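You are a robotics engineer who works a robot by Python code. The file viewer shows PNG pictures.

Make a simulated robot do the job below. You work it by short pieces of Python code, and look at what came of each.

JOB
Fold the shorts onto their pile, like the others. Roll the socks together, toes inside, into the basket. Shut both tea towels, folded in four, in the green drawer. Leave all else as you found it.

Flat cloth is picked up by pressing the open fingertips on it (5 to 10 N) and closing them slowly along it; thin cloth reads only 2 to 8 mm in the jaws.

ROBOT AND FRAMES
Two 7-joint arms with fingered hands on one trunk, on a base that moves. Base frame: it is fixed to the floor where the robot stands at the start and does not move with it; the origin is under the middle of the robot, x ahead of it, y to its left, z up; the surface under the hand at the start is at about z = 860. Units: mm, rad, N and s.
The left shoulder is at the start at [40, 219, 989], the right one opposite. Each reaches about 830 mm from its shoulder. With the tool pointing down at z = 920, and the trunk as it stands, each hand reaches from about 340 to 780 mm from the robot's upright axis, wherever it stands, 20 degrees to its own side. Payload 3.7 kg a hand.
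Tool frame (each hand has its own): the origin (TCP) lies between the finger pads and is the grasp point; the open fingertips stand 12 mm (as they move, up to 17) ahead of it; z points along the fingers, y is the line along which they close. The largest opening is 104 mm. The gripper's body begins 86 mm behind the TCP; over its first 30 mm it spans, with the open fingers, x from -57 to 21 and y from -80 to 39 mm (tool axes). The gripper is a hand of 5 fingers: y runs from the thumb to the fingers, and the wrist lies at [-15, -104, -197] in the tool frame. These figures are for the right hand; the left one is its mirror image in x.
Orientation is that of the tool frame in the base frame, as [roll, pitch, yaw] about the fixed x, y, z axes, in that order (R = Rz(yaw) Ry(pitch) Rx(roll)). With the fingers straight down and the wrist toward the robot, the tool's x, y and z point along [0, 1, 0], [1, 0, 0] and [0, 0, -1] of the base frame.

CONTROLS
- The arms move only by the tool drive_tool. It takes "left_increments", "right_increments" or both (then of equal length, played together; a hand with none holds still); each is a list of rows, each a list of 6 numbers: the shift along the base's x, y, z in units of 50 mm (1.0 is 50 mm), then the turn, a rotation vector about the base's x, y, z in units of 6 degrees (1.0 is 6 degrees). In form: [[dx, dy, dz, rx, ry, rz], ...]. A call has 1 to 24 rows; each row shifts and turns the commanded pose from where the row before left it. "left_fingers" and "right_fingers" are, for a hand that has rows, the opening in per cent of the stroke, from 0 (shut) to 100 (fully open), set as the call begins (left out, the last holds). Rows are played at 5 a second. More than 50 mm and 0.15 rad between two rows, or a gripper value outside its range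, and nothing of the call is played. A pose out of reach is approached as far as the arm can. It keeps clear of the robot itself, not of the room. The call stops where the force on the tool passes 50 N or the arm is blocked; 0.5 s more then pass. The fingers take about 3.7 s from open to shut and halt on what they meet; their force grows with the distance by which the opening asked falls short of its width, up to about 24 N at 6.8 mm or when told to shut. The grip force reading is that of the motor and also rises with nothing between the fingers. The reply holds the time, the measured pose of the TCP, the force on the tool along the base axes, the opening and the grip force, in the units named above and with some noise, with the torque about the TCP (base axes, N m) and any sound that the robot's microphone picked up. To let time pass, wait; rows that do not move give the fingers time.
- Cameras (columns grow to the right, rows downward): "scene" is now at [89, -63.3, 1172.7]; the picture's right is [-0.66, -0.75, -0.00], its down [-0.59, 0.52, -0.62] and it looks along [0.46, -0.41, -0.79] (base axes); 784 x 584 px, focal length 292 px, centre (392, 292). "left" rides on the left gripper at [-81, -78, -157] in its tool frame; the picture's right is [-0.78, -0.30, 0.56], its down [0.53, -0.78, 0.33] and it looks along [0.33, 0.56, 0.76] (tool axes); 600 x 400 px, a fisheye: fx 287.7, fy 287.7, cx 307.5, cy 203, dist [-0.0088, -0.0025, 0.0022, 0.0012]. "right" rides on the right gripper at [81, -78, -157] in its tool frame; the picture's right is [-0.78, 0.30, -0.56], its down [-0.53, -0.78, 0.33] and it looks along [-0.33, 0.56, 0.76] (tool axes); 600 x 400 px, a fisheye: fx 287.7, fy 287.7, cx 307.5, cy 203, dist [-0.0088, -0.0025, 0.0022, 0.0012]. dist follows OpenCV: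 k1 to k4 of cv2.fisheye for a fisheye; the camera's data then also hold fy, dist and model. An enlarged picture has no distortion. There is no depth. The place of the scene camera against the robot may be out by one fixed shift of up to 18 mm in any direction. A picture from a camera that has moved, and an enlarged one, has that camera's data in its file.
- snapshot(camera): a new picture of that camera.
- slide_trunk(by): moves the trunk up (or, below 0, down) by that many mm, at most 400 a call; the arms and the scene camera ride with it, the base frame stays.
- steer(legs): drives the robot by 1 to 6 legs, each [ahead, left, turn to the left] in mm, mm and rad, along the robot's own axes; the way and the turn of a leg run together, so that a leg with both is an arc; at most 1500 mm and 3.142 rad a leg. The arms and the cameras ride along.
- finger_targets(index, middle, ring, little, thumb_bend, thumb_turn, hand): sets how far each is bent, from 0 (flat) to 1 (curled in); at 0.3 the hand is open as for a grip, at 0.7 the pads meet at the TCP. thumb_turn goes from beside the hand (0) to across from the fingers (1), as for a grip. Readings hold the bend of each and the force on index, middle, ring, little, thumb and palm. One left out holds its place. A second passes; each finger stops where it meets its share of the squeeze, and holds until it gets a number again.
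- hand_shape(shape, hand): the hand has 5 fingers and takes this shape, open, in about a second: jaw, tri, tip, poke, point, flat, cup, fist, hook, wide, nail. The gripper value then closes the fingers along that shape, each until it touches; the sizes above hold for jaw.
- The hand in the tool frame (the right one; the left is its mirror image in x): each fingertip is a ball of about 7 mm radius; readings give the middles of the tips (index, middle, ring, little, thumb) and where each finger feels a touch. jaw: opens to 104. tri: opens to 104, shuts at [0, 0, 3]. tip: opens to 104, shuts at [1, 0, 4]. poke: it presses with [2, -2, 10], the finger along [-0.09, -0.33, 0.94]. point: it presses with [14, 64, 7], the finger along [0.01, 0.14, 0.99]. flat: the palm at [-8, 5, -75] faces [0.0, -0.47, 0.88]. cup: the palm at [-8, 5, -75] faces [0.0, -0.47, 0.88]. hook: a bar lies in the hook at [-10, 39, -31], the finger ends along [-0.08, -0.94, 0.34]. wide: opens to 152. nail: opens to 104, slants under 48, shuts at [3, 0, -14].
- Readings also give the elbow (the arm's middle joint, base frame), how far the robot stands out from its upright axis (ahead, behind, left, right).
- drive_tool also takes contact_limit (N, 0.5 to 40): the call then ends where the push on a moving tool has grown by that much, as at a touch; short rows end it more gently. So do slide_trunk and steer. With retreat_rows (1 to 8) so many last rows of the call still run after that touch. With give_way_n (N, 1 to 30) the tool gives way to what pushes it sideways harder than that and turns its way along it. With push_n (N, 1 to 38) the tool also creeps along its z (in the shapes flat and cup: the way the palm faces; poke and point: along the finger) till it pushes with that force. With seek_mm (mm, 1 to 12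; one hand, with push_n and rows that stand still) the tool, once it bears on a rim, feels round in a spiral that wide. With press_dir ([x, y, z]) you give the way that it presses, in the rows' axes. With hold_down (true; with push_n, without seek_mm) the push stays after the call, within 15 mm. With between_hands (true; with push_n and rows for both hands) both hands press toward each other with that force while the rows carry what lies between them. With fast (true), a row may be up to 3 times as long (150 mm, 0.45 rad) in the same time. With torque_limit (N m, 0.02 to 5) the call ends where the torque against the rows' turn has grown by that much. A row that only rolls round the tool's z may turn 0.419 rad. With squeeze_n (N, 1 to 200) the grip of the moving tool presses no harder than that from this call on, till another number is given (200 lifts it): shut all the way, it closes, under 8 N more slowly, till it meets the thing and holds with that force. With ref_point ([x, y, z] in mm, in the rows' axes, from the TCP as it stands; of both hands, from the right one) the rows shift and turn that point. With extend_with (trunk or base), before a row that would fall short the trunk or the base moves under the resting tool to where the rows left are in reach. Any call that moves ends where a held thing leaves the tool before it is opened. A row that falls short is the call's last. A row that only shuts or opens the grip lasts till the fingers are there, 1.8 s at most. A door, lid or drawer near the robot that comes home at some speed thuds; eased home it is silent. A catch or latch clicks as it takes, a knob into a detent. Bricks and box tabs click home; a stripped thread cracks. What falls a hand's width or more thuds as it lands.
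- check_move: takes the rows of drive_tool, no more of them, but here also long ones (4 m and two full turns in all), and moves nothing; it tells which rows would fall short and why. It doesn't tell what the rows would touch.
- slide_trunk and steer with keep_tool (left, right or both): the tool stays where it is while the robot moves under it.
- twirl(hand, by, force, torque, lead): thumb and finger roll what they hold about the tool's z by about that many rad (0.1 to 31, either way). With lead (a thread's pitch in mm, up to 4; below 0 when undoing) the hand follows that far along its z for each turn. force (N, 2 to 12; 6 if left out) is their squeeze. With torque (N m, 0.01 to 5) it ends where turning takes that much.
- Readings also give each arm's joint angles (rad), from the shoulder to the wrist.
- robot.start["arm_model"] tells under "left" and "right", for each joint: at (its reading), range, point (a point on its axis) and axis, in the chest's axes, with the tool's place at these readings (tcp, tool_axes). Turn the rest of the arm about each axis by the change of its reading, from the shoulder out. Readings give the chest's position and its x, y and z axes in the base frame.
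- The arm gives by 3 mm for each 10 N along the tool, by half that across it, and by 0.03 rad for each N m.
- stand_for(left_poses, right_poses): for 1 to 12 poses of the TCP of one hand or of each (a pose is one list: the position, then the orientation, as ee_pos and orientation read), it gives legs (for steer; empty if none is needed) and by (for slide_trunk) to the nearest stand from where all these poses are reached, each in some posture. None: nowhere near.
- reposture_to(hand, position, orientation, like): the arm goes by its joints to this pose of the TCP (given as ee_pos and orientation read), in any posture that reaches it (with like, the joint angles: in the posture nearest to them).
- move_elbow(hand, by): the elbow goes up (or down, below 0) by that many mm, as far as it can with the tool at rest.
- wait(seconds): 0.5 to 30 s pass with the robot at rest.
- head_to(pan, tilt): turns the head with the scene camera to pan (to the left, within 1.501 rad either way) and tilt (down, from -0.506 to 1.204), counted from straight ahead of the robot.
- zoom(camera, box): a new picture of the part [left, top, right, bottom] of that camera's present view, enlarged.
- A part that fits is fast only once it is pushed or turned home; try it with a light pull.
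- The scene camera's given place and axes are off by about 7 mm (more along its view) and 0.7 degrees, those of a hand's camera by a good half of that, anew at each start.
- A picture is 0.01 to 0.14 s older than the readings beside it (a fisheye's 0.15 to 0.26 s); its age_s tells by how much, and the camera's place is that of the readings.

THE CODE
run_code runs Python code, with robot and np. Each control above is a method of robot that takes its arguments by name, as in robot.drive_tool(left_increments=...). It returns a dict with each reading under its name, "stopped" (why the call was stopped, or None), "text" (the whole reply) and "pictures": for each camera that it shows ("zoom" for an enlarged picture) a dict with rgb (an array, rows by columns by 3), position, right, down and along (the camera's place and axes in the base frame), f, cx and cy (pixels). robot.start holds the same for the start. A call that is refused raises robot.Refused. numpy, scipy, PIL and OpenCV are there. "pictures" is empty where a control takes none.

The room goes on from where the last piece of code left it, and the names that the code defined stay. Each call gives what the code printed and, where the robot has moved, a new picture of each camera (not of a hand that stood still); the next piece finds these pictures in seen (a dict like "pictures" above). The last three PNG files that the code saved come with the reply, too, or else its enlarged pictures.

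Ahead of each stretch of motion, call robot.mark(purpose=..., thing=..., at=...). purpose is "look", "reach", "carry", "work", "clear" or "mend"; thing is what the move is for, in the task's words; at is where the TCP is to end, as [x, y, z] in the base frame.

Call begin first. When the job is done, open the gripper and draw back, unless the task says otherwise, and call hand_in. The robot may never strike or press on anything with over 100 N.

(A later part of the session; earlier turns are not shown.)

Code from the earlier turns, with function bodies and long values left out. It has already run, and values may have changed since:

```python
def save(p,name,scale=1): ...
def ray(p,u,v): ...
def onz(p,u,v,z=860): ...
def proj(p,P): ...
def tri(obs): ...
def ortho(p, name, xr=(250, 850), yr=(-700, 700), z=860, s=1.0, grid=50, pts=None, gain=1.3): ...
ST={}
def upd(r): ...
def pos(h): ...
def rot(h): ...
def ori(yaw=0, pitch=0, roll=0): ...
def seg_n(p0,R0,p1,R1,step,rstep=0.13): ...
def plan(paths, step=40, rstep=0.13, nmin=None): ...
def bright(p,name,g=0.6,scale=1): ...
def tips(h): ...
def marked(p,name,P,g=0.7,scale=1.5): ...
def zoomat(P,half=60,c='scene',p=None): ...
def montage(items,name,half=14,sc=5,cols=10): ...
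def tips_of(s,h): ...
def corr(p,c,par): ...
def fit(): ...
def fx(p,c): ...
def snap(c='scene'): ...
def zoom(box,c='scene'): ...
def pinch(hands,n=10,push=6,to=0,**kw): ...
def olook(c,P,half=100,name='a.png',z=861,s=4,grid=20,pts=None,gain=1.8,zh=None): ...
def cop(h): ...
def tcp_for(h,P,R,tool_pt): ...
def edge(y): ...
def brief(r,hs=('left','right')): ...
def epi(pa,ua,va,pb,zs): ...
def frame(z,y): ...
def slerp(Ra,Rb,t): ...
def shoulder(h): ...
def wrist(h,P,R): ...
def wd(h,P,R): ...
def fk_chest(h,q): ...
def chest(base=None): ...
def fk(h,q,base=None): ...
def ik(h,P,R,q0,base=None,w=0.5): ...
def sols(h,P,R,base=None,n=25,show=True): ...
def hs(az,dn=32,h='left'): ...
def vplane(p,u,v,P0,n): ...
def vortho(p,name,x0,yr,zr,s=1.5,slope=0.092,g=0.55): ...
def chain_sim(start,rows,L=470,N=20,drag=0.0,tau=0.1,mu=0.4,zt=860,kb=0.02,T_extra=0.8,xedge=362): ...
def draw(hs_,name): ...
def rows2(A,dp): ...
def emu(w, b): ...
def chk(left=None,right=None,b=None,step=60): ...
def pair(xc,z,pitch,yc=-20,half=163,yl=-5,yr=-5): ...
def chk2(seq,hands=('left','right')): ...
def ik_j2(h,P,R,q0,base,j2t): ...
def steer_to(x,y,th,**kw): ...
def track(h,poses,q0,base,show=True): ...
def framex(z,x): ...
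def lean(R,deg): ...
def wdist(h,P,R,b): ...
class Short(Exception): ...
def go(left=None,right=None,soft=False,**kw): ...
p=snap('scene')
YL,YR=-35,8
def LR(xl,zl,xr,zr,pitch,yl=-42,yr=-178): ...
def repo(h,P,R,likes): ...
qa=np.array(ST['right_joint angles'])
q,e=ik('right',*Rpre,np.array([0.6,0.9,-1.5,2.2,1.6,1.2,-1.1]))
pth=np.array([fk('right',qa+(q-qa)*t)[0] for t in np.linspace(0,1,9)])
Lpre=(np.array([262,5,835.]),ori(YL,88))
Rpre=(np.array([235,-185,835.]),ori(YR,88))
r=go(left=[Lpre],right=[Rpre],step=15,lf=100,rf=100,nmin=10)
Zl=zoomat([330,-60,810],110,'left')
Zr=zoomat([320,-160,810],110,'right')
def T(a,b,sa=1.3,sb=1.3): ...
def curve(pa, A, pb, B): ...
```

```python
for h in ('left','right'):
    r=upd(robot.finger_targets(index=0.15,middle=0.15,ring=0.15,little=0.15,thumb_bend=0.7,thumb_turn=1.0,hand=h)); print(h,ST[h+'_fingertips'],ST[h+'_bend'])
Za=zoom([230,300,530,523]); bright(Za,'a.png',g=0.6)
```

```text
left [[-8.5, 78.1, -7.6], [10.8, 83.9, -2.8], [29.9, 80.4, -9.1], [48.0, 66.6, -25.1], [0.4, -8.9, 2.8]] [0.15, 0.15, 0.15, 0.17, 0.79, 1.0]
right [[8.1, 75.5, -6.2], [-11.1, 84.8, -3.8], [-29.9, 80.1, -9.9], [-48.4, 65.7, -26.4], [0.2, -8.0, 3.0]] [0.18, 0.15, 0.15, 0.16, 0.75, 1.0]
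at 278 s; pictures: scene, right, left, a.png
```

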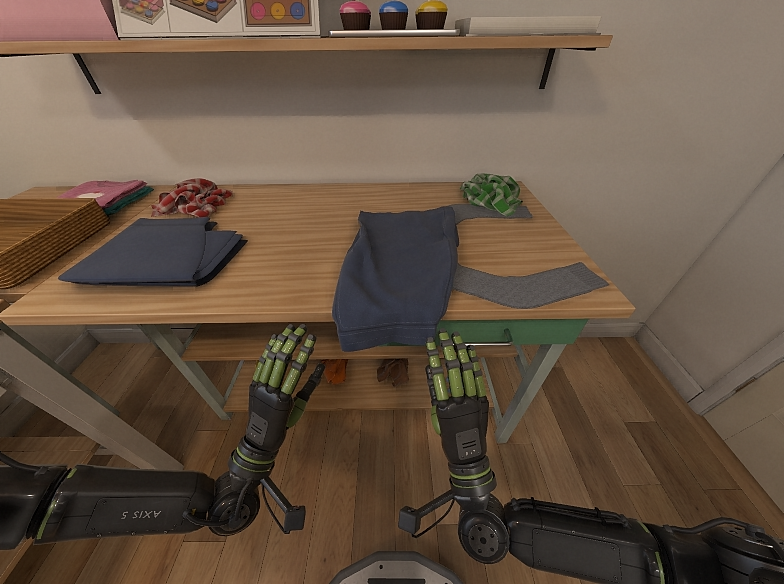

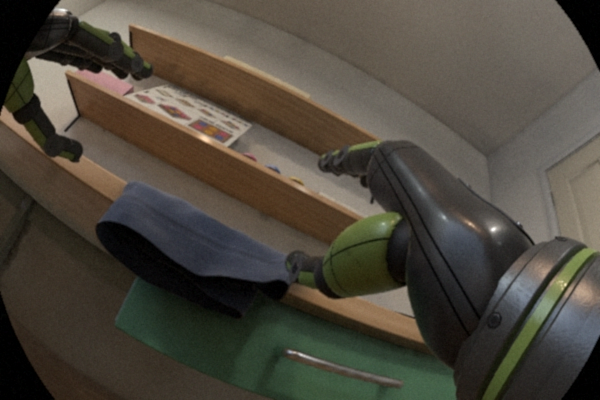

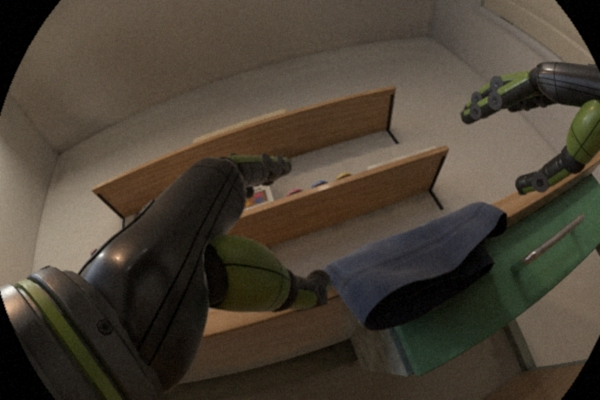

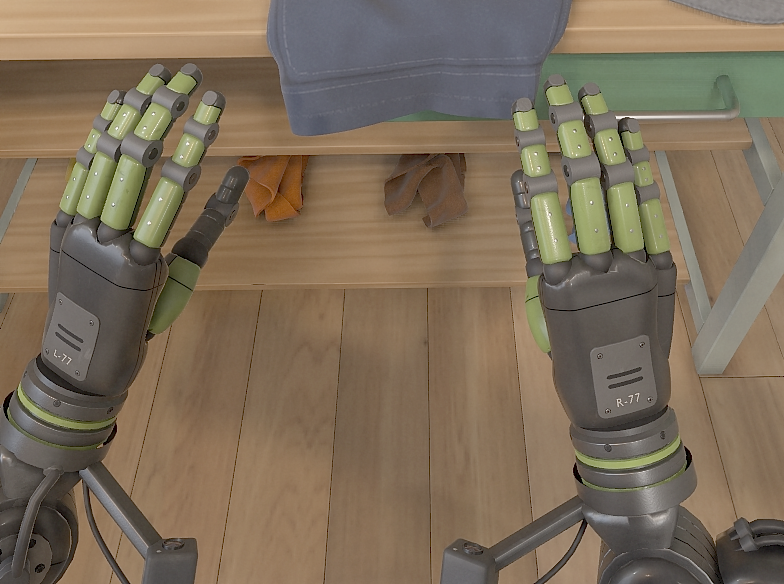

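```python
TH=np.array([0.2,-8.3,3.0])
def thp(P,yaw,pitch): R=ori(yaw,pitch); return (tcp_for(None,P,R,TH),R)
Ls=[thp([300,-5,765],YL,112),thp([372,-50,765],YL,112),thp([372,-50,793],YL,112),thp([345,-49,795],YL,110),thp([322,-48,810],YL,105),thp([306,-48,830],YL,98),thp([302,-48,853],YL,88)]
Rs=[thp([280,-178,768],YR,112),thp([356,-168,768],YR,112),thp([356,-168,796],YR,112),thp([335,-169,799],YR,110),thp([314,-171,812],YR,105),thp([300,-172,830],YR,98),thp([297,-172,853],YR,88)]
bx,by,bh=ST['robot x, y, heading']
for dz in (0,-60,-120):
    chk(Ls,Rs,(bx,by,bh,dz))
```

```text
(-170.1, -86.2, -0.104, 0) every row is in reach
(-170.1, -86.2, -0.104, -60) every row is in reach
(-170.1, -86.2, -0.104, -120) every row is in reach
at 278 s; pictures: scene
```

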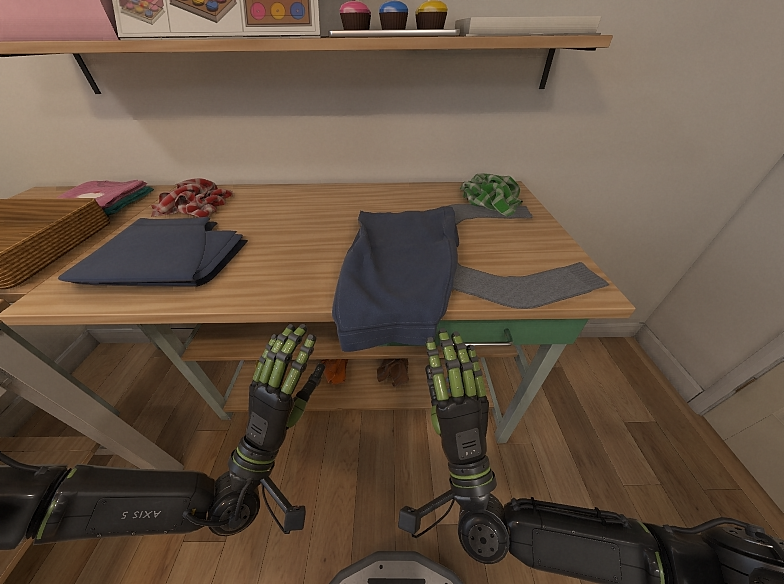

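```python
robot.mark(purpose='reach',thing='the shorts (waistband, all layers)',at=Rs[1][0].round().tolist())
r=go(left=Ls[:1],right=Rs[:1],step=25,quiet=True)
r=go(left=Ls[1:2],right=Rs[1:2],step=12,contact_limit=5)
print(tips('left').round(),tips('right').round())
Zl=zoomat(pos('left'),100,'left'); bright(Zl,'a.png',g=0.45,scale=1.1)
Zr=zoomat(pos('right'),100,'right'); bright(Zr,'b.png',g=0.45,scale=1.1)
```

```text
t 283.6 stopped: None
  left [366.7, -47.0, 771.0] y [-0.3   0.22  0.93] z [ 0.76 -0.54  0.37] F [-0.6, -0.3, 1.8] w 76.3 gf 0.0 ff [0.0, 0.0, 0.0, 0.0, 0.1, 0.1] elb [106.0, 186.0, 814.0]
  right [350.7, -169.4, 774.3] y [-0.37 -0.05  0.93] z [0.92 0.13 0.37] F [0.2, -0.6, 0.1] w 70.8 gf 0.1 ff [0.0, 0.0, 0.0, 0.1, 0.0, 0.1] elb [29.9, -350.0, 787.2]
  >> stops so far: 1, the hardest at 55 N
[[333. -33. 841.]
 [346. -19. 848.]
 [353.  -0. 842.]
 [354.  21. 823.]
 [373. -51. 762.]] [[ 314. -166.  844.]
 [ 318. -186.  852.]
 [ 316. -205.  845.]
 [ 310. -224.  826.]
 [ 355. -168.  768.]]
at 284 s; pictures: scene, right, left, a.png, b.png
```

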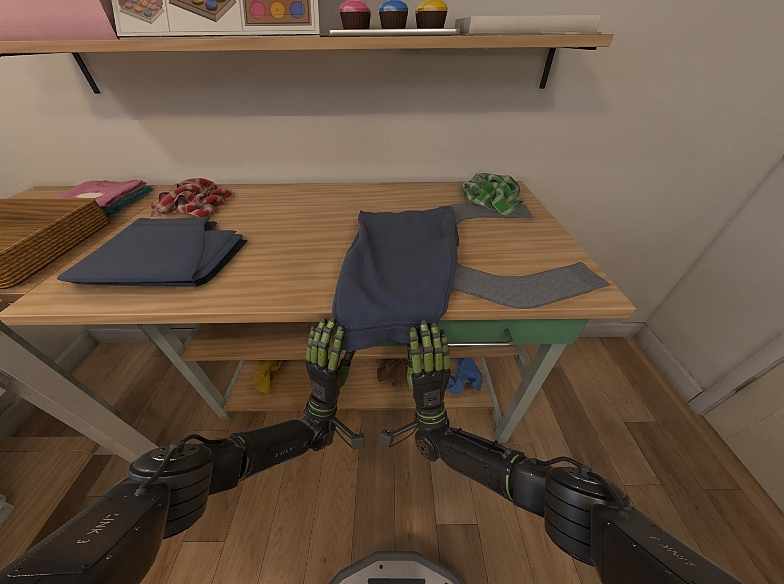

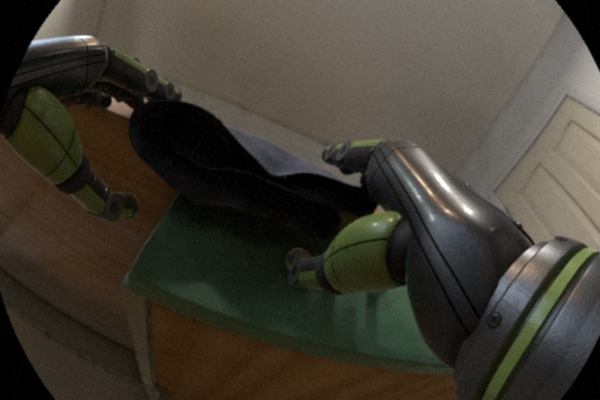

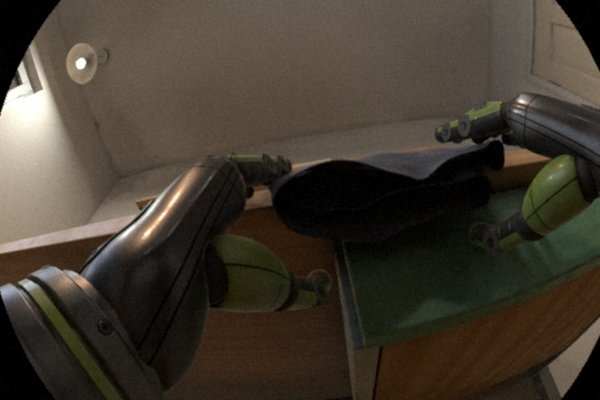

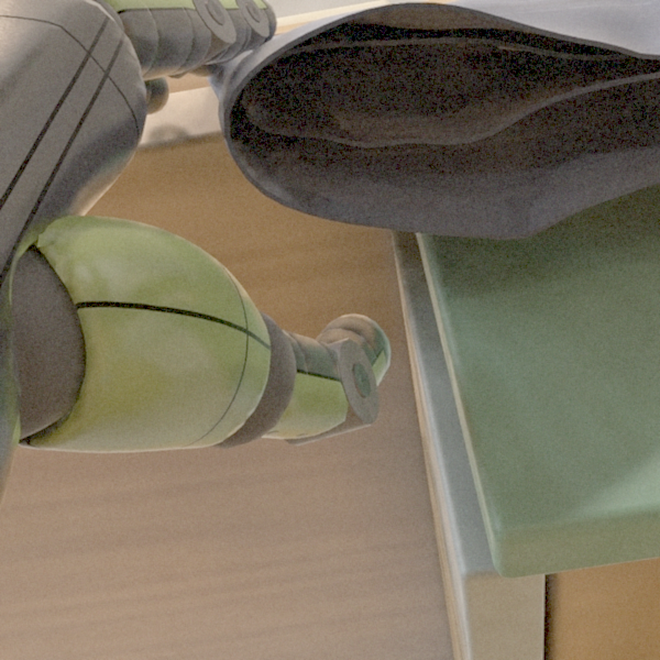

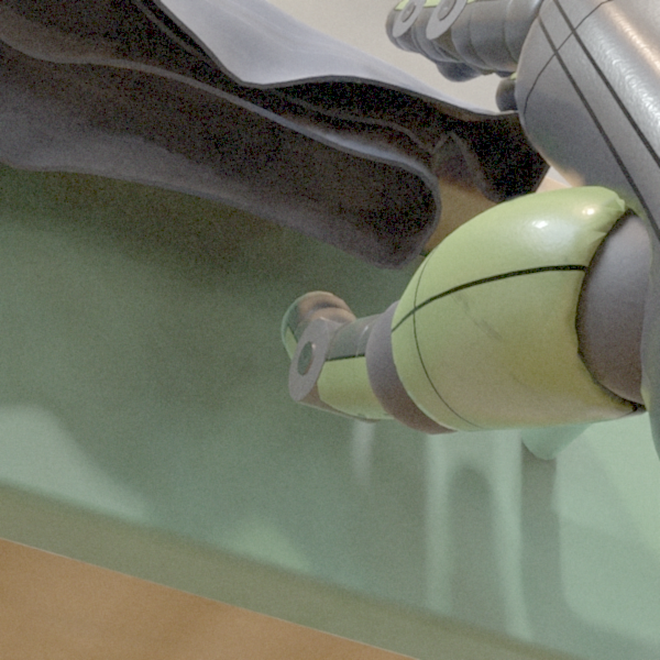

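```python
for a in [(230,150),(270,198),(330,218),(420,232),(520,237)]: print('L',[onz(Zl,a[0]/1.1,a[1]/1.1,z).round().tolist() for z in (778,788)])
for a in [(30,168),(150,180),(250,215),(330,245),(385,266),(435,225)]: print('R',[onz(Zr,a[0]/1.1,a[1]/1.1,z).round().tolist() for z in (778,788)])
print(tri([(Zl,520/1.1,237/1.1),(Zr,20/1.1,168/1.1)]))
```

```text
L [[327.0, -30.0, 778.0], [335.0, -28.0, 788.0]]
L [[342.0, -36.0, 778.0], [351.0, -36.0, 788.0]]
L [[350.0, -49.0, 778.0], [359.0, -49.0, 788.0]]
L [[357.0, -69.0, 778.0], [367.0, -71.0, 788.0]]
L [[361.0, -93.0, 778.0], [372.0, -97.0, 788.0]]
R [[356.0, -98.0, 778.0], [365.0, -97.0, 788.0]]
R [[344.0, -121.0, 778.0], [353.0, -122.0, 788.0]]
R [[341.0, -143.0, 778.0], [350.0, -146.0, 788.0]]
R [[339.0, -162.0, 778.0], [348.0, -166.0, 788.0]]
R [[338.0, -175.0, 778.0], [346.0, -180.0, 788.0]]
R [[322.0, -177.0, 778.0], [329.0, -183.0, 788.0]]
(array([366.7, -95.4, 785.5]), array([1.8, 1.8]))
at 284 s; pictures: none, as the robot has not moved
```

```python
Ls=[thp([378,-52,770],YL,112),thp([378,-52,797],YL,112),thp([348,-51,801],YL,112),thp([324,-50,813],YL,108),thp([309,-50,832],YL,100),thp([305,-50,853],YL,90)]
Rs=[thp([361,-166,773],YR,112),thp([361,-166,798],YR,112),thp([337,-168,802],YR,112),thp([316,-170,814],YR,108),thp([302,-171,832],YR,100),thp([298,-171,853],YR,90)]
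robot.mark(purpose='reach',thing='the shorts (waistband, all layers)',at=Rs[-1][0].round().tolist())
r=go(left=Ls,right=Rs,step=10,contact_limit=10)
Zl=zoomat(pos('left'),100,'left'); bright(Zl,'a.png',g=0.45,scale=1.1)
Zr=zoomat(pos('right'),100,'right'); bright(Zr,'b.png',g=0.45,scale=1.1)
```

```text
t 289.6 stopped: None
  left [302.9, -48.9, 861.4] y [-0.01 -0.01  1.  ] z [ 0.82 -0.57  0.  ] F [-0.1, -0.7, 1.4] w 76.8 gf 0.1 ff [0.0, 0.0, 0.0, 0.1, 0.1, 0.0] elb [87.0, 331.0, 890.9]
  right [295.7, -170.8, 860.8] y [-0.  0.  1.] z [ 0.99  0.14 -0.  ] F [0.2, -0.6, 0.0] w 71.3 gf 0.0 ff [0.1, 0.1, 0.0, 0.0, 0.0, 0.0] elb [-20.0, -476.2, 808.9]
  >> stops so far: 1, the hardest at 55 N
at 290 s; pictures: scene, right, left, a.png, b.png
```

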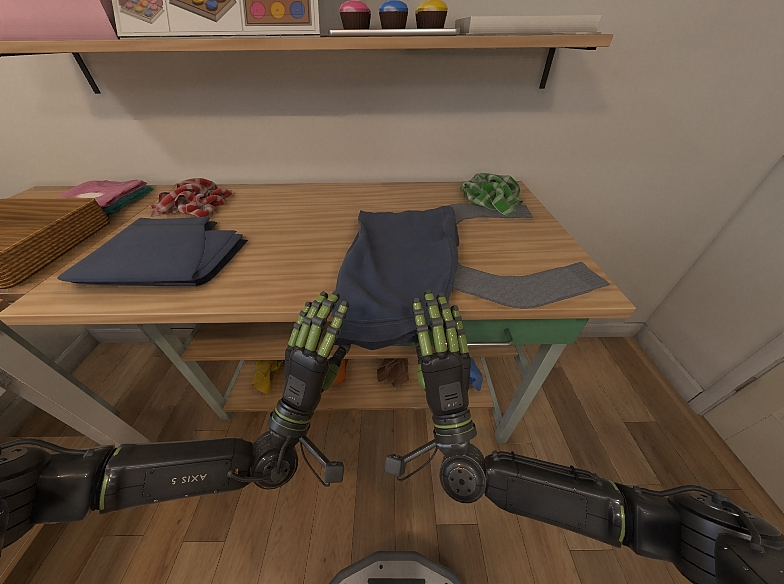

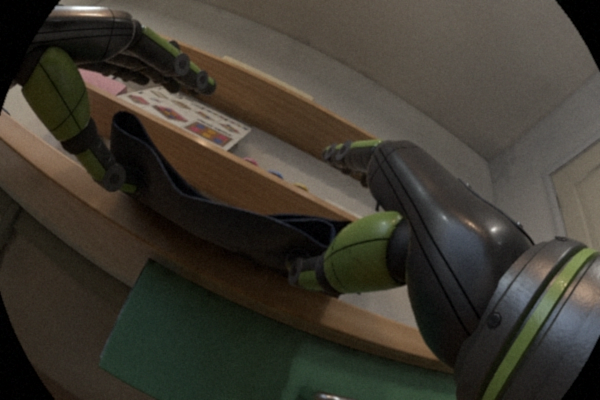

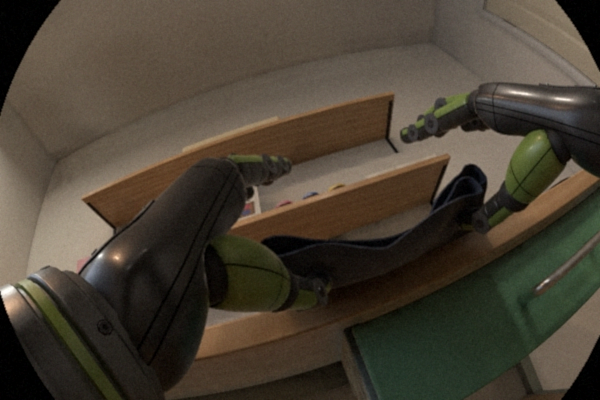

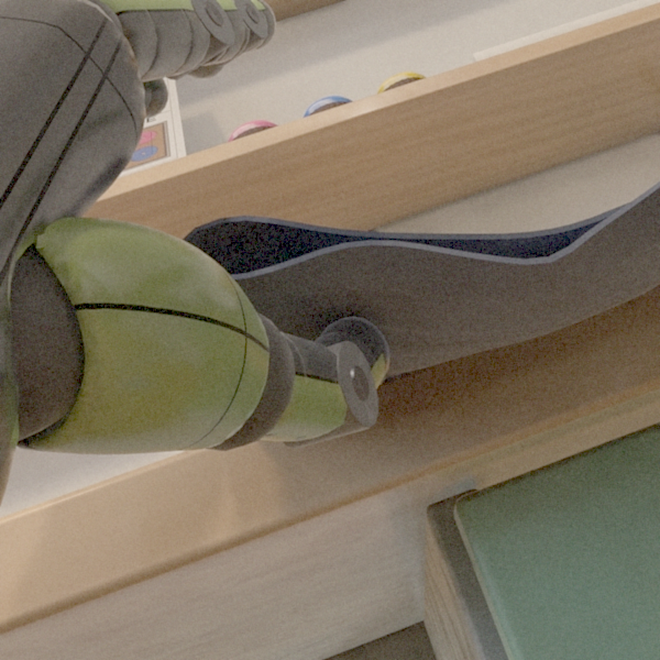

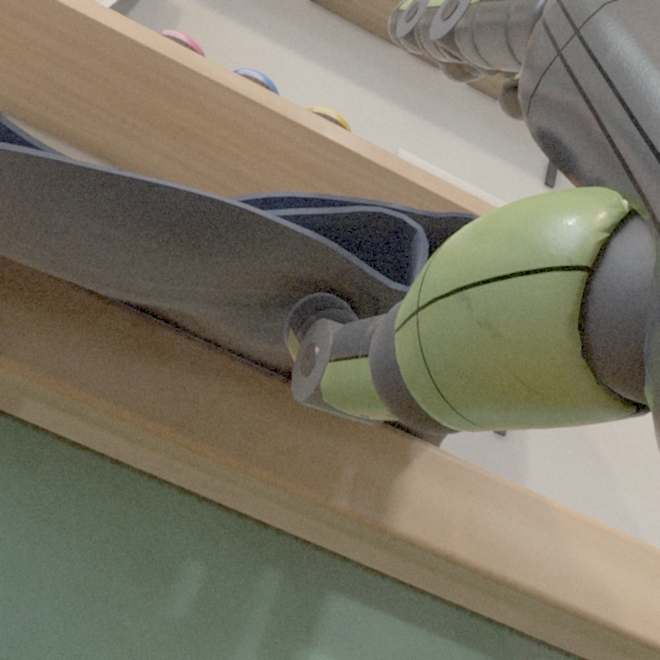

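```python
for h in ('left','right'):
    r=upd(robot.finger_targets(index=0.72,middle=0.72,ring=0.72,little=0.72,hand=h)); print(h,ST[h+'_fingertips'],ST[h+'_bend'],ST[h+'_grip_force'],ST[h+'_grip_width'])
r=pinch(['left','right'],n=4,push=None)
for h in ('left','right'): print(h,ST[h+'_fingertips'],ST[h+'_bend'])
Zl=zoomat(pos('left'),80,'left'); bright(Zl,'a.png',g=0.45)
Zr=zoomat(pos('right'),80,'right'); bright(Zr,'b.png',g=0.45)
Za=zoomat([300,-110,860],80); bright(Za,'c.png',g=0.55)
```

```text
left [[-8.3, 27.1, 8.0], [12.5, 35.2, 7.2], [31.0, 33.0, 3.7], [51.1, 31.2, -11.2], [0.5, -7.0, 2.5]] [0.5, 0.47, 0.49, 0.52, 0.72, 1.0] 0.1 20.2
right [[8.1, 22.4, 6.2], [-11.9, 29.9, 7.3], [-31.0, 26.7, 1.3], [-50.2, 24.2, -10.7], [0.0, -7.1, 2.9]] [0.54, 0.51, 0.54, 0.57, 0.72, 1.0] 0.1 16.5
t 297.1 stopped: None
  left [303.2, -48.9, 860.9] y [-0.01 -0.    1.  ] z [ 0.82 -0.57  0.  ] F [0.2, -0.9, 1.7] w 0.0 gf 24.1 ff [0.1, 0.0, 0.1, 0.1, 0.0, 0.1] elb [87.9, 329.9, 890.0]
  right [295.2, -171.5, 860.9] y [-0.  0.  1.] z [0.99 0.14 0.  ] F [0.2, -0.6, 0.1] w 0.0 gf 23.6 ff [0.0, 0.0, 0.0, 0.0, 0.0, 0.1] elb [-20.0, -476.2, 808.9]
  >> left_mean force: [0.18, -0.81, 1.62]
  >> right_mean force: [0.22, -0.57, 0.06]
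  >> stops so far: 1, the hardest at 55 N
left [[-5.9, 5.6, 4.7], [10.1, 5.1, 4.0], [29.0, 0.3, 0.0], [43.2, 2.8, -12.9], [-0.3, -10.4, 4.2]] [0.68, 0.7, 0.72, 0.72, 0.7, 1.0]
right [[5.8, 6.0, 5.3], [-9.5, 4.7, 5.2], [-28.2, 0.0, 0.9], [-42.7, 3.1, -12.1], [1.0, -10.0, 4.0]] [0.67, 0.7, 0.71, 0.72, 0.7, 1.0]
at 297 s; pictures: scene, right, left, a.png, b.png, c.png
```

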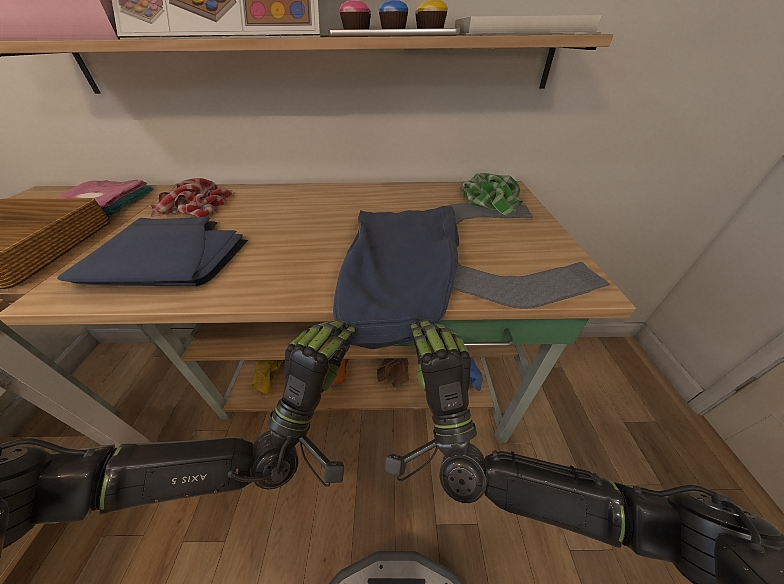

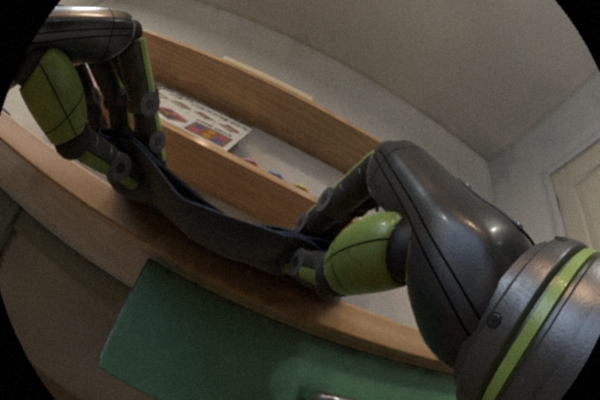

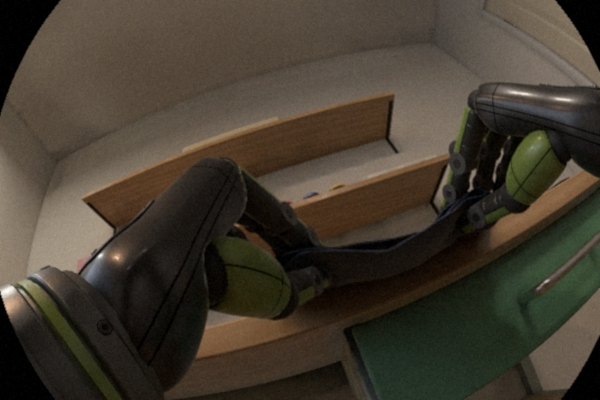

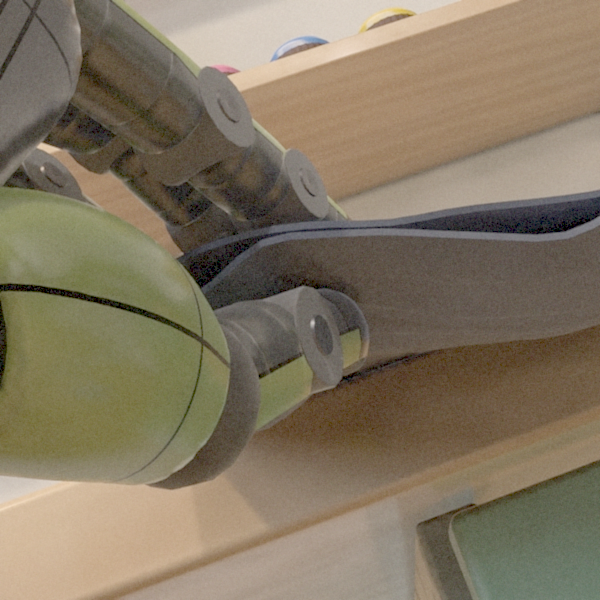

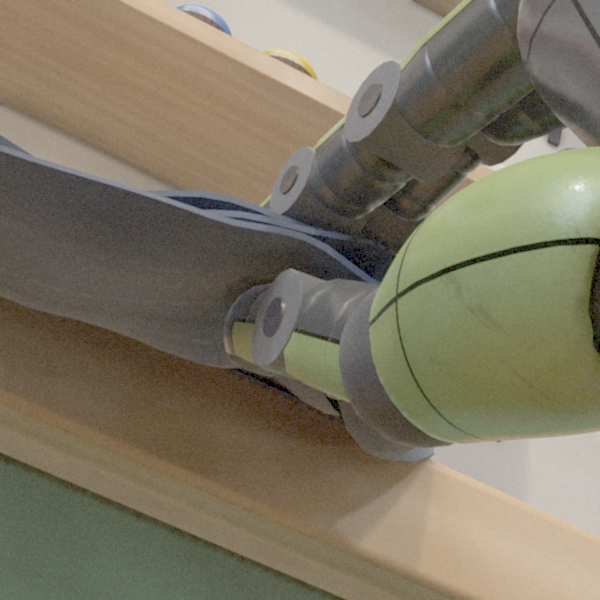

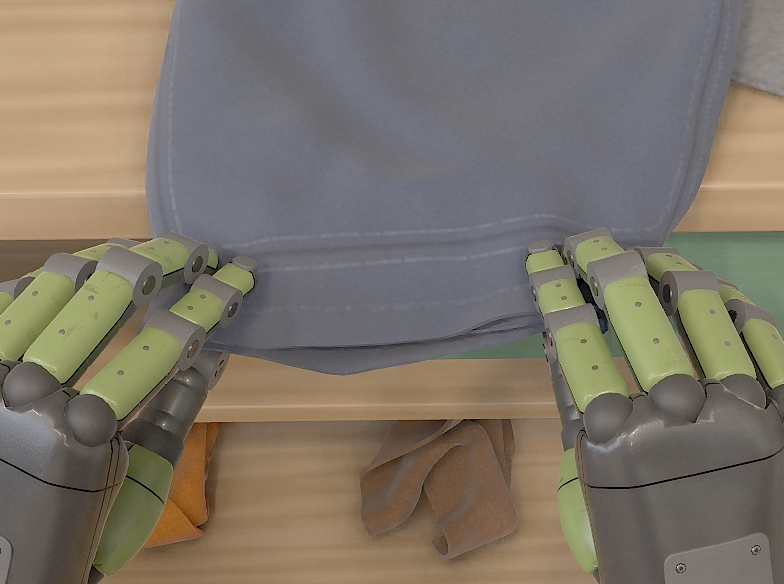

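```python
GU=np.array([np.cos(-0.11),np.sin(-0.11),0]); pl,pr=pos('left'),pos('right')
def both(du,z,pitch,dur=0,yl=YL,yr=YR,sp=0):
    return (np.r_[(pl+GU*du)[:2],z],ori(yl,pitch)),(np.r_[(pr+GU*(du+dur))[:2]+[0,-sp],z],ori(yr,pitch))
z0=ST['chest position'][2]; bx,by,bh=ST['robot x, y, heading']
b1=(bx,by,bh,0); b2=(bx+300*GU[0],by+300*GU[1],bh,100)
seq=[(both(15,890,78),b1),(both(70,925,50),b1),(both(370,1025,50),b2),(both(435,975,22,-8,yr=16),b2),(both(478,895,-5,-11,yr=20),b2)]
c=chk2(seq)
if 'every row is in reach' in c['text']:
    robot.mark(purpose='work',thing='the shorts (fold across)',at=seq[-1][0][1][0].round().tolist())
    r=go(left=[w[0][0] for w in seq[:2]],right=[w[0][1] for w in seq[:2]],step=25,quiet=True)
    r=upd(robot.slide_trunk(by=100)); assert not r['stopped']
    r=steer_to(*b2[:3]); brief(r)
    r=upd(robot.head_to(pan=0.0,tilt=0.85))
```

```text
every row is in reach
base [113.4, -115.8, -0.103] stopped in leg 1: the robot was blocked (the scanner: something stands in an arm's way); the commanded pose is now the measured one
t 309.6 stopped: stopped in leg 1: the robot was blocked (the scanner: something stands in an arm's way); the commanded pose is now the measured one
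  left [653.9, -86.8, 1025.7] y [ 0.53 -0.37  0.77] z [ 0.63 -0.44 -0.64] F [0.2, -1.9, 0.8] w 0.0 gf 24.2 ff [0.0, 0.0, 0.0, 0.0, 0.0, 0.0] elb [395.0, 327.0, 1119.1]
  right [647.0, -208.3, 1025.2] y [0.64 0.09 0.76] z [ 0.75  0.11 -0.65] F [-0.2, 1.1, -0.4] w 0.0 gf 23.6 ff [0.1, 0.1, 0.0, 0.0, 0.1, 0.0] elb [262.0, -352.0, 855.0]
  >> stops so far: 2, the hardest at 55 N
  >> stopped in leg 1: the robot was blocked (the scanner: something stands in an arm's way); the commanded pose is now the measured one
at 311 s; pictures: scene, right, left
```

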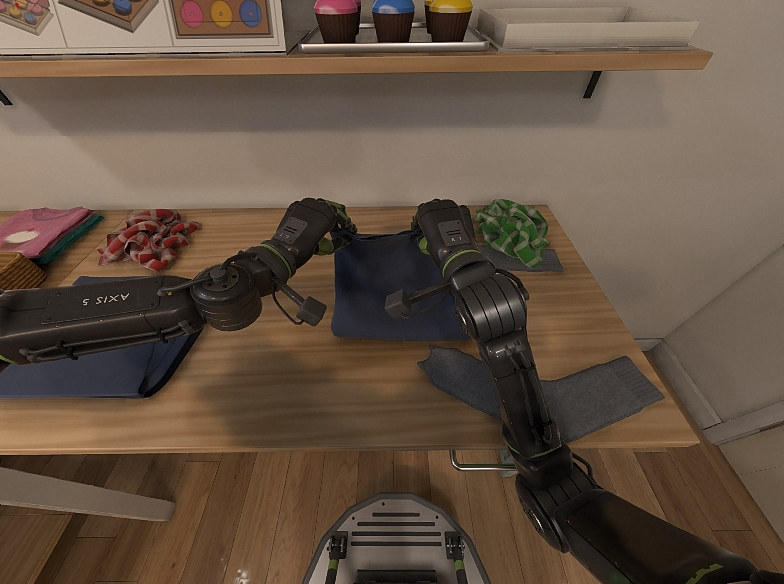

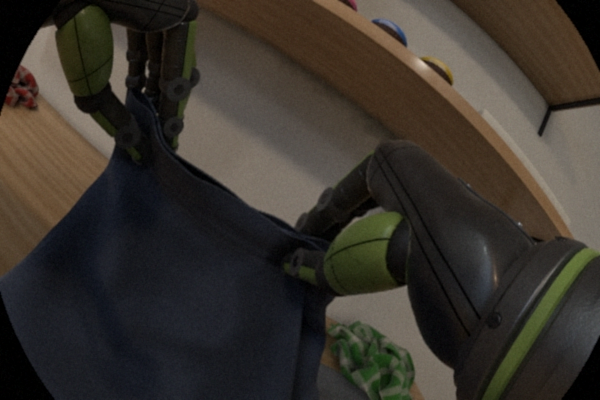

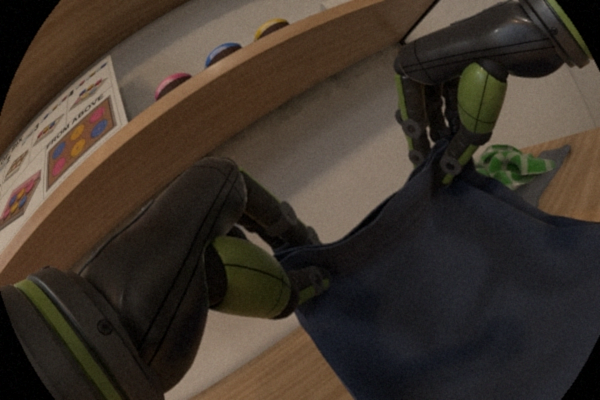

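```python
r=upd(robot.move_elbow(hand='right',by=220)); brief(r,('right',)); print(ST['right_joint angles'])
W=[both(435,975,22,-8,yr=16),both(470,915,0,-11,yr=20)]
robot.mark(purpose='work',thing='the shorts (fold across)',at=W[-1][1][0].round().tolist())
r=go(left=[w[0] for w in W],right=[w[1] for w in W],step=18,rstep=0.1)
p=snap('scene'); Za=zoomat([650,-190,870],130,p=p); bright(Za,'b.png',g=0.5,scale=1.3)
ortho([p,Za],'a.png',xr=(400,900),yr=(-450,100),s=1.6,z=875,gain=1.9);
```

```text
t 311.6 stopped: stopped (right hand): the arm was blocked; the commanded pose is now the measured one
  right [646.2, -207.0, 1023.1] y [0.64 0.09 0.76] z [ 0.75  0.11 -0.65] F [-0.2, 0.4, -0.3] w 0.0 gf 23.5 ff [0.0, 0.0, 0.0, 0.0, 0.1, 0.0] elb [266.0, -371.0, 859.1]
  >> right hand out of reach, approached as far as the arm can: row 1
  >> the right forearm leant on something, up to 29 N
  >> stops so far: 3, the hardest at 55 N
  >> stopped (right hand): the arm was blocked; the commanded pose is now the measured one
[0.398, 0.091, -0.496, 2.175, -0.194, -1.033, 0.377]
t 312.4 stopped: stopped in row 2 (right hand): the arm was blocked (forearm on something outside); the commanded pose is now the measured one
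  left [656.2, -86.8, 1023.6] y [ 0.54 -0.37  0.76] z [ 0.62 -0.44 -0.65] F [0.3, -0.9, 0.5] w 0.0 gf 24.0 ff [0.1, 0.0, 0.0, 0.0, 0.1, 0.0] elb [396.9, 326.0, 1119.8]
  right [647.2, -205.6, 1019.7] y [0.65 0.09 0.76] z [ 0.75  0.11 -0.65] F [-0.2, 0.0, -0.5] w 0.0 gf 24.4 ff [0.0, 0.1, 0.1, 0.0, 0.0, 0.0] elb [267.0, -372.0, 859.0]
  >> the right forearm leant on something, up to 21 N
  >> stops so far: 4, the hardest at 55 N
  >> stopped in row 2 (right hand): the arm was blocked (forearm on something outside); the commanded pose is now the measured one
Traceback (most recent call last):
  File "code110", line 5, in <module>
    r=go(left=[w[0] for w in W],right=[w[1] for w in W],step=18,rstep=0.1)
  File "code82", line 15, in go
    if not soft: raise Short(str(r['stopped']))
                 ^^^^^^^^^^^^^^^^^^^^^^^^^^^^^^
Short: stopped in row 2 (right hand): the arm was blocked (forearm on something outside); the commanded pose is now the measured one
at 312 s; pictures: scene, right
```

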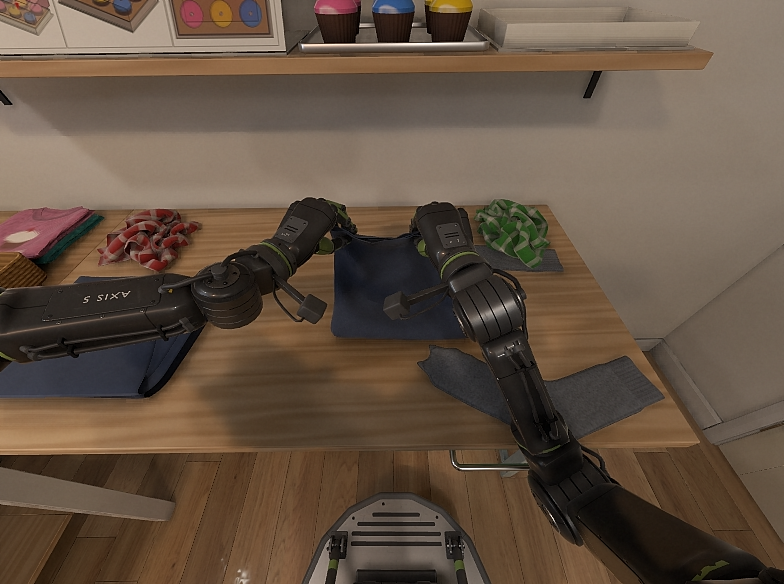

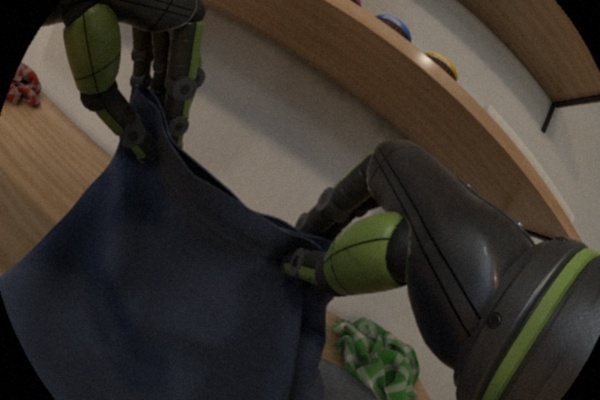

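```python
print({k:(v if not isinstance(v,dict) else '...') for k,v in ST.items() if k not in('text','pictures')})
print(ST.get('text'))
p=snap('scene'); bright(p,'a.png',1.0,1.5)
```

```text
{'stopped': 'stopped in row 2 (right hand): the arm was blocked (forearm on something outside); the commanded pose is now the measured one', 't': 312.4, 'left_ee_pos': [656.2, -86.8, 1023.6], 'left_orientation': [2.281, 0.006, 0.96], 'left_ft_force': [0.3, -0.9, 0.5], 'left_ft_torque': [0.14, 0.13, 0.04], 'left_grip_width': 0.0, 'left_grip_force': 24.0, 'left_shape': 'jaw', 'left_bend': [0.68, 0.7, 0.72, 0.72, 0.7, 1.0], 'left_finger forces': [0.1, 0.0, 0.0, 0.0, 0.1, 0.0], 'left_fingertips': [[-5.9, 5.6, 4.7], [10.1, 5.1, 4.0], [29.0, 0.3, 0.0], [43.2, 2.8, -12.9], [-0.3, -10.4, 4.2]], 'left_joint angles': [1.461, 0.96, -1.7, 2.171, -0.244, -0.719, 1.721], 'left_elbow': [396.9, 326.0, 1119.8], 'right_ee_pos': [647.2, -205.6, 1019.7], 'right_orientation': [2.285, -0.008, 1.716], 'right_ft_force': [-0.2, 0.0, -0.5], 'right_ft_torque': [0.0, -0.02, 0.04], 'right_grip_width': 0.0, 'right_grip_force': 24.4, 'right_shape': 'jaw', 'right_bend': [0.67, 0.7, 0.72, 0.72, 0.7, 1.0], 'right_finger forces': [0.0, 0.1, 0.1, 0.0, 0.0, 0.0], 'right_fingertips': [[5.8, 6.0, 5.3], [-9.5, 4.7, 5.2], [-28.2, 0.0, 0.9], [-42.7, 3.1, -12.1], [0.4, -10.3, 4.8]], 'right_joint angles': [0.4, 0.094, -0.499, 2.168, -0.188, -1.035, 0.387], 'right_elbow': [267.0, -372.0, 859.0], 'trunk travel left (down, up)': [-381.0, 90.0], 'robot x, y, heading': [113.5, -115.9, -0.103], 'stands out': [570.0, 360.0, 530.0, 310.0], 'chest position': [115.2, -114.1, 1143.9], 'chest axes': [[0.9947, -0.1028, -0.0018], [0.1028, 0.9947, -0.0011], [0.0019, 0.0009, 1.0]], 'head pan, tilt': [0.002, 0.85], "left joints allow a turn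 about the tool's z of": [5.411, -2.094], 'stopped in row 7 (left hand)': "the force on the tool changed by as much as was asked; the commanded pose now lies on the row's line, as far along as the tool got", 'stopped in row 4 (left hand)': "the force on the tool changed by as much as was asked; the commanded pose now lies on the row's line, as far along as the tool got", 'left_mean force': [0.18, -0.81, 1.62], 'right_mean force': [0.22, -0.57, 0.06], 'stopped in row 5 (left hand)': "the force on the tool changed by as much as was asked; the commanded pose now lies on the row's line, as far along as the tool got", 'left_touch': [None, [15.1, 33.5, 11.9], None, None, None], 'left hand out of reach, approached as far as the arm can': 'row 3 (row 3: joint 4 at its end (1 is at the shoulder); short by 5.0 mm and 0.105 rad)', 'stopped in row 2 (left hand)': "the force on the tool changed by as much as was asked; the commanded pose now lies on the row's line, as far along as the tool got", "right joints allow a turn about the tool's z of": [0.175, -5.411], 'right hand out of reach, approached as far as the arm can': 'row 1', 'stops so far': '4, the hardest at 55 N', 'stopped in leg 1': "the robot was blocked (the scanner: something stands in an arm's way); the commanded pose is now the measured one", 'the right forearm leant on something, up to 29 N': '', 'stopped (right hand)': 'the arm was blocked; the commanded pose is now the measured one', 'the right forearm leant on something, up to 21 N': '', 'stopped in row 2 (right hand)': 'the arm was blocked (forearm on something outside); the commanded pose is now the measured one'}
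None
at 313 s; pictures: a.png
```

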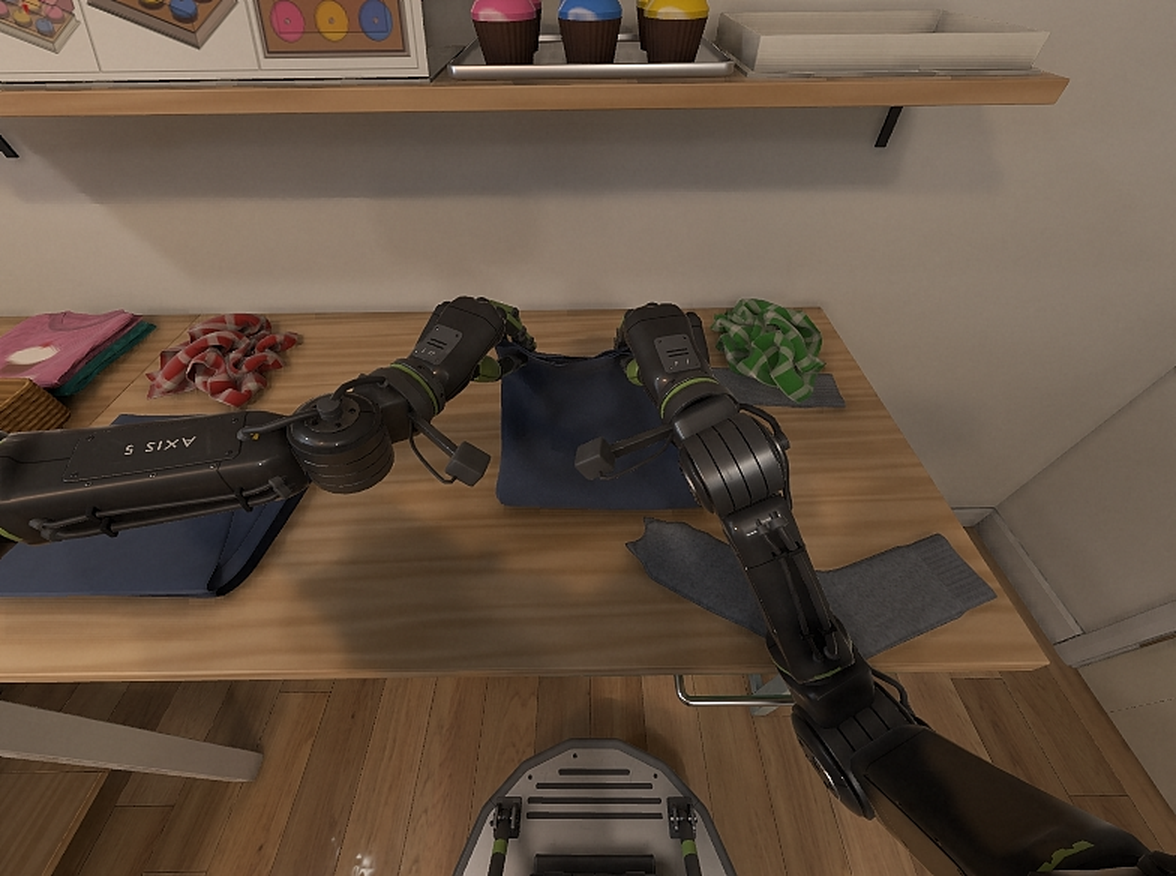

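```python
robot.mark(purpose='mend',thing='right elbow off the table edge',at=[647,-206,1020])
r=upd(robot.slide_trunk(by=75,keep_tool='both')); brief(r)
print(ST['chest position'],ST['right_joint angles'])
```

```text
t 314.9 stopped: None
  left [655.7, -87.1, 1023.1] y [ 0.54 -0.37  0.76] z [ 0.62 -0.44 -0.65] F [0.2, -0.9, 0.7] w 0.0 gf 24.3 ff [0.1, 0.1, 0.1, 0.0, 0.0, 0.0] elb [393.8, 319.0, 1149.1]
  right [646.9, -206.0, 1019.5] y [0.65 0.09 0.75] z [ 0.75  0.12 -0.66] F [-0.2, 0.0, -0.2] w 0.0 gf 24.3 ff [0.0, 0.0, 0.1, 0.0, 0.1, 0.0] elb [216.0, -375.0, 913.0]
  >> stops so far: 4, the hardest at 55 N
[115.3, -114.2, 1216.6] [0.23, 0.122, -0.506, 2.075, -0.291, -0.789, 0.456]
at 315 s; pictures: scene
```

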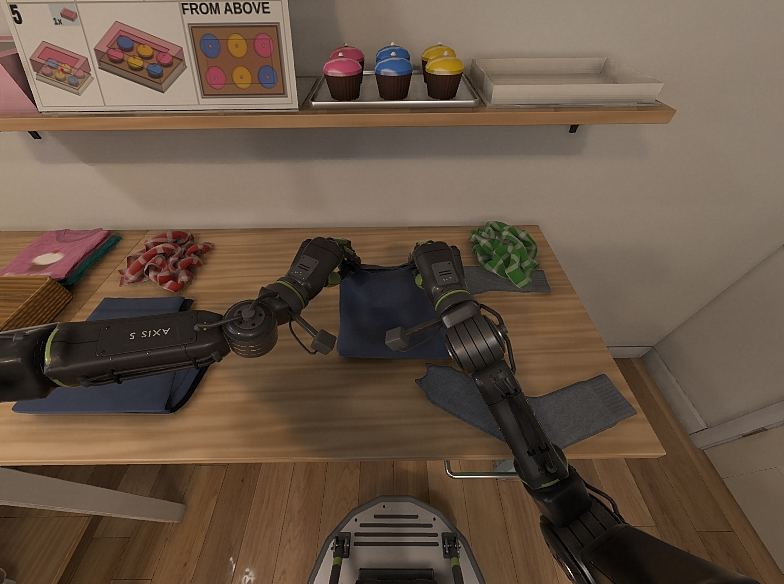

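```python
r=upd(robot.move_elbow(hand='right',by=130)); brief(r,('right',)); print(ST['right_joint angles'])
W=[both(435,975,22,-8,yr=16),both(470,915,0,-11,yr=20),both(478,895,-5,-11,yr=20)]
for w in W: print(w[0][0].round(),w[1][0].round(),wd('left',*w[0]),wd('right',*w[1]))
chk([w[0] for w in W],[w[1] for w in W])
```

```text
t 316.7 stopped: None
  right [646.4, -207.0, 1019.9] y [0.65 0.09 0.75] z [ 0.74  0.11 -0.66] F [0.1, 0.0, -0.4] w 0.0 gf 24.6 ff [0.1, 0.0, 0.0, 0.0, 0.0, 0.0] elb [319.9, -524.2, 1046.2]
  >> stops so far: 4, the hardest at 55 N
[0.857, 0.611, -1.29, 2.075, -0.435, -1.11, 1.4]
[736. -97. 975.] [ 720. -218.  975.] 447 442
[ 770. -100.  915.] [ 751. -222.  915.] 542 540
[ 778. -101.  895.] [ 759. -223.  895.] 568 567
None every row is in reach
at 317 s; pictures: scene
```

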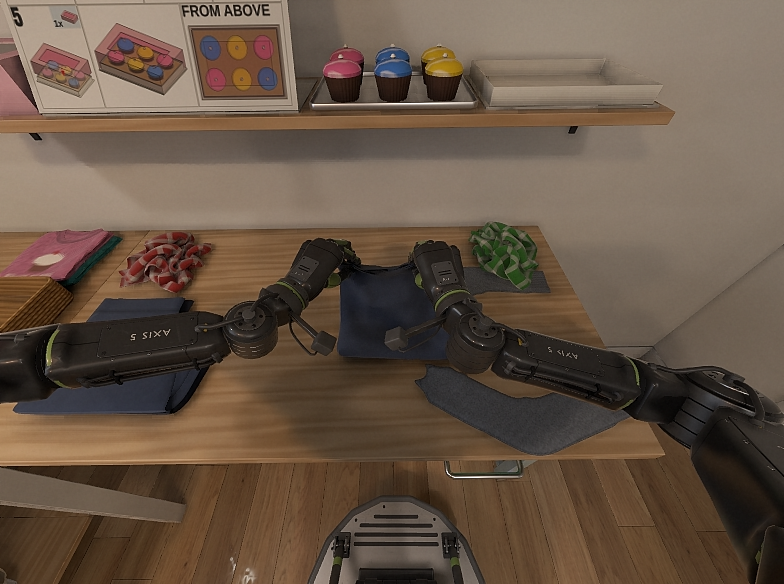

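```python
robot.mark(purpose='work',thing='shorts (cross fold)',at=[770,-100,915])
r=go(left=[W[0][0],W[1][0]],right=[W[0][1],W[1][1]],step=22,rstep=0.1)
p=snap('scene'); ortho(p,'o.png',(400,950),(-500,100),868,1.6,50)
```

```text
t 319.9 stopped: None
  left [771.6, -102.0, 917.1] y [ 0.82 -0.57  0.01] z [ 0.01 -0.01 -1.  ] F [-0.7, -4.0, -0.5] w 0.0 gf 23.8 ff [0.0, 0.1, 0.0, 0.0, 0.0, 0.0] elb [489.1, 134.0, 1257.1]
  right [752.9, -220.4, 916.8] y [0.94 0.35 0.  ] z [ 0.    0.01 -1.  ] F [0.0, 3.5, 0.1] w 0.0 gf 23.6 ff [0.0, 0.0, 0.0, 0.0, 0.0, 0.0] elb [420.0, -443.9, 1145.0]
  >> stops so far: 4, the hardest at 55 N
at 320 s; pictures: scene, right, left, o.png
```

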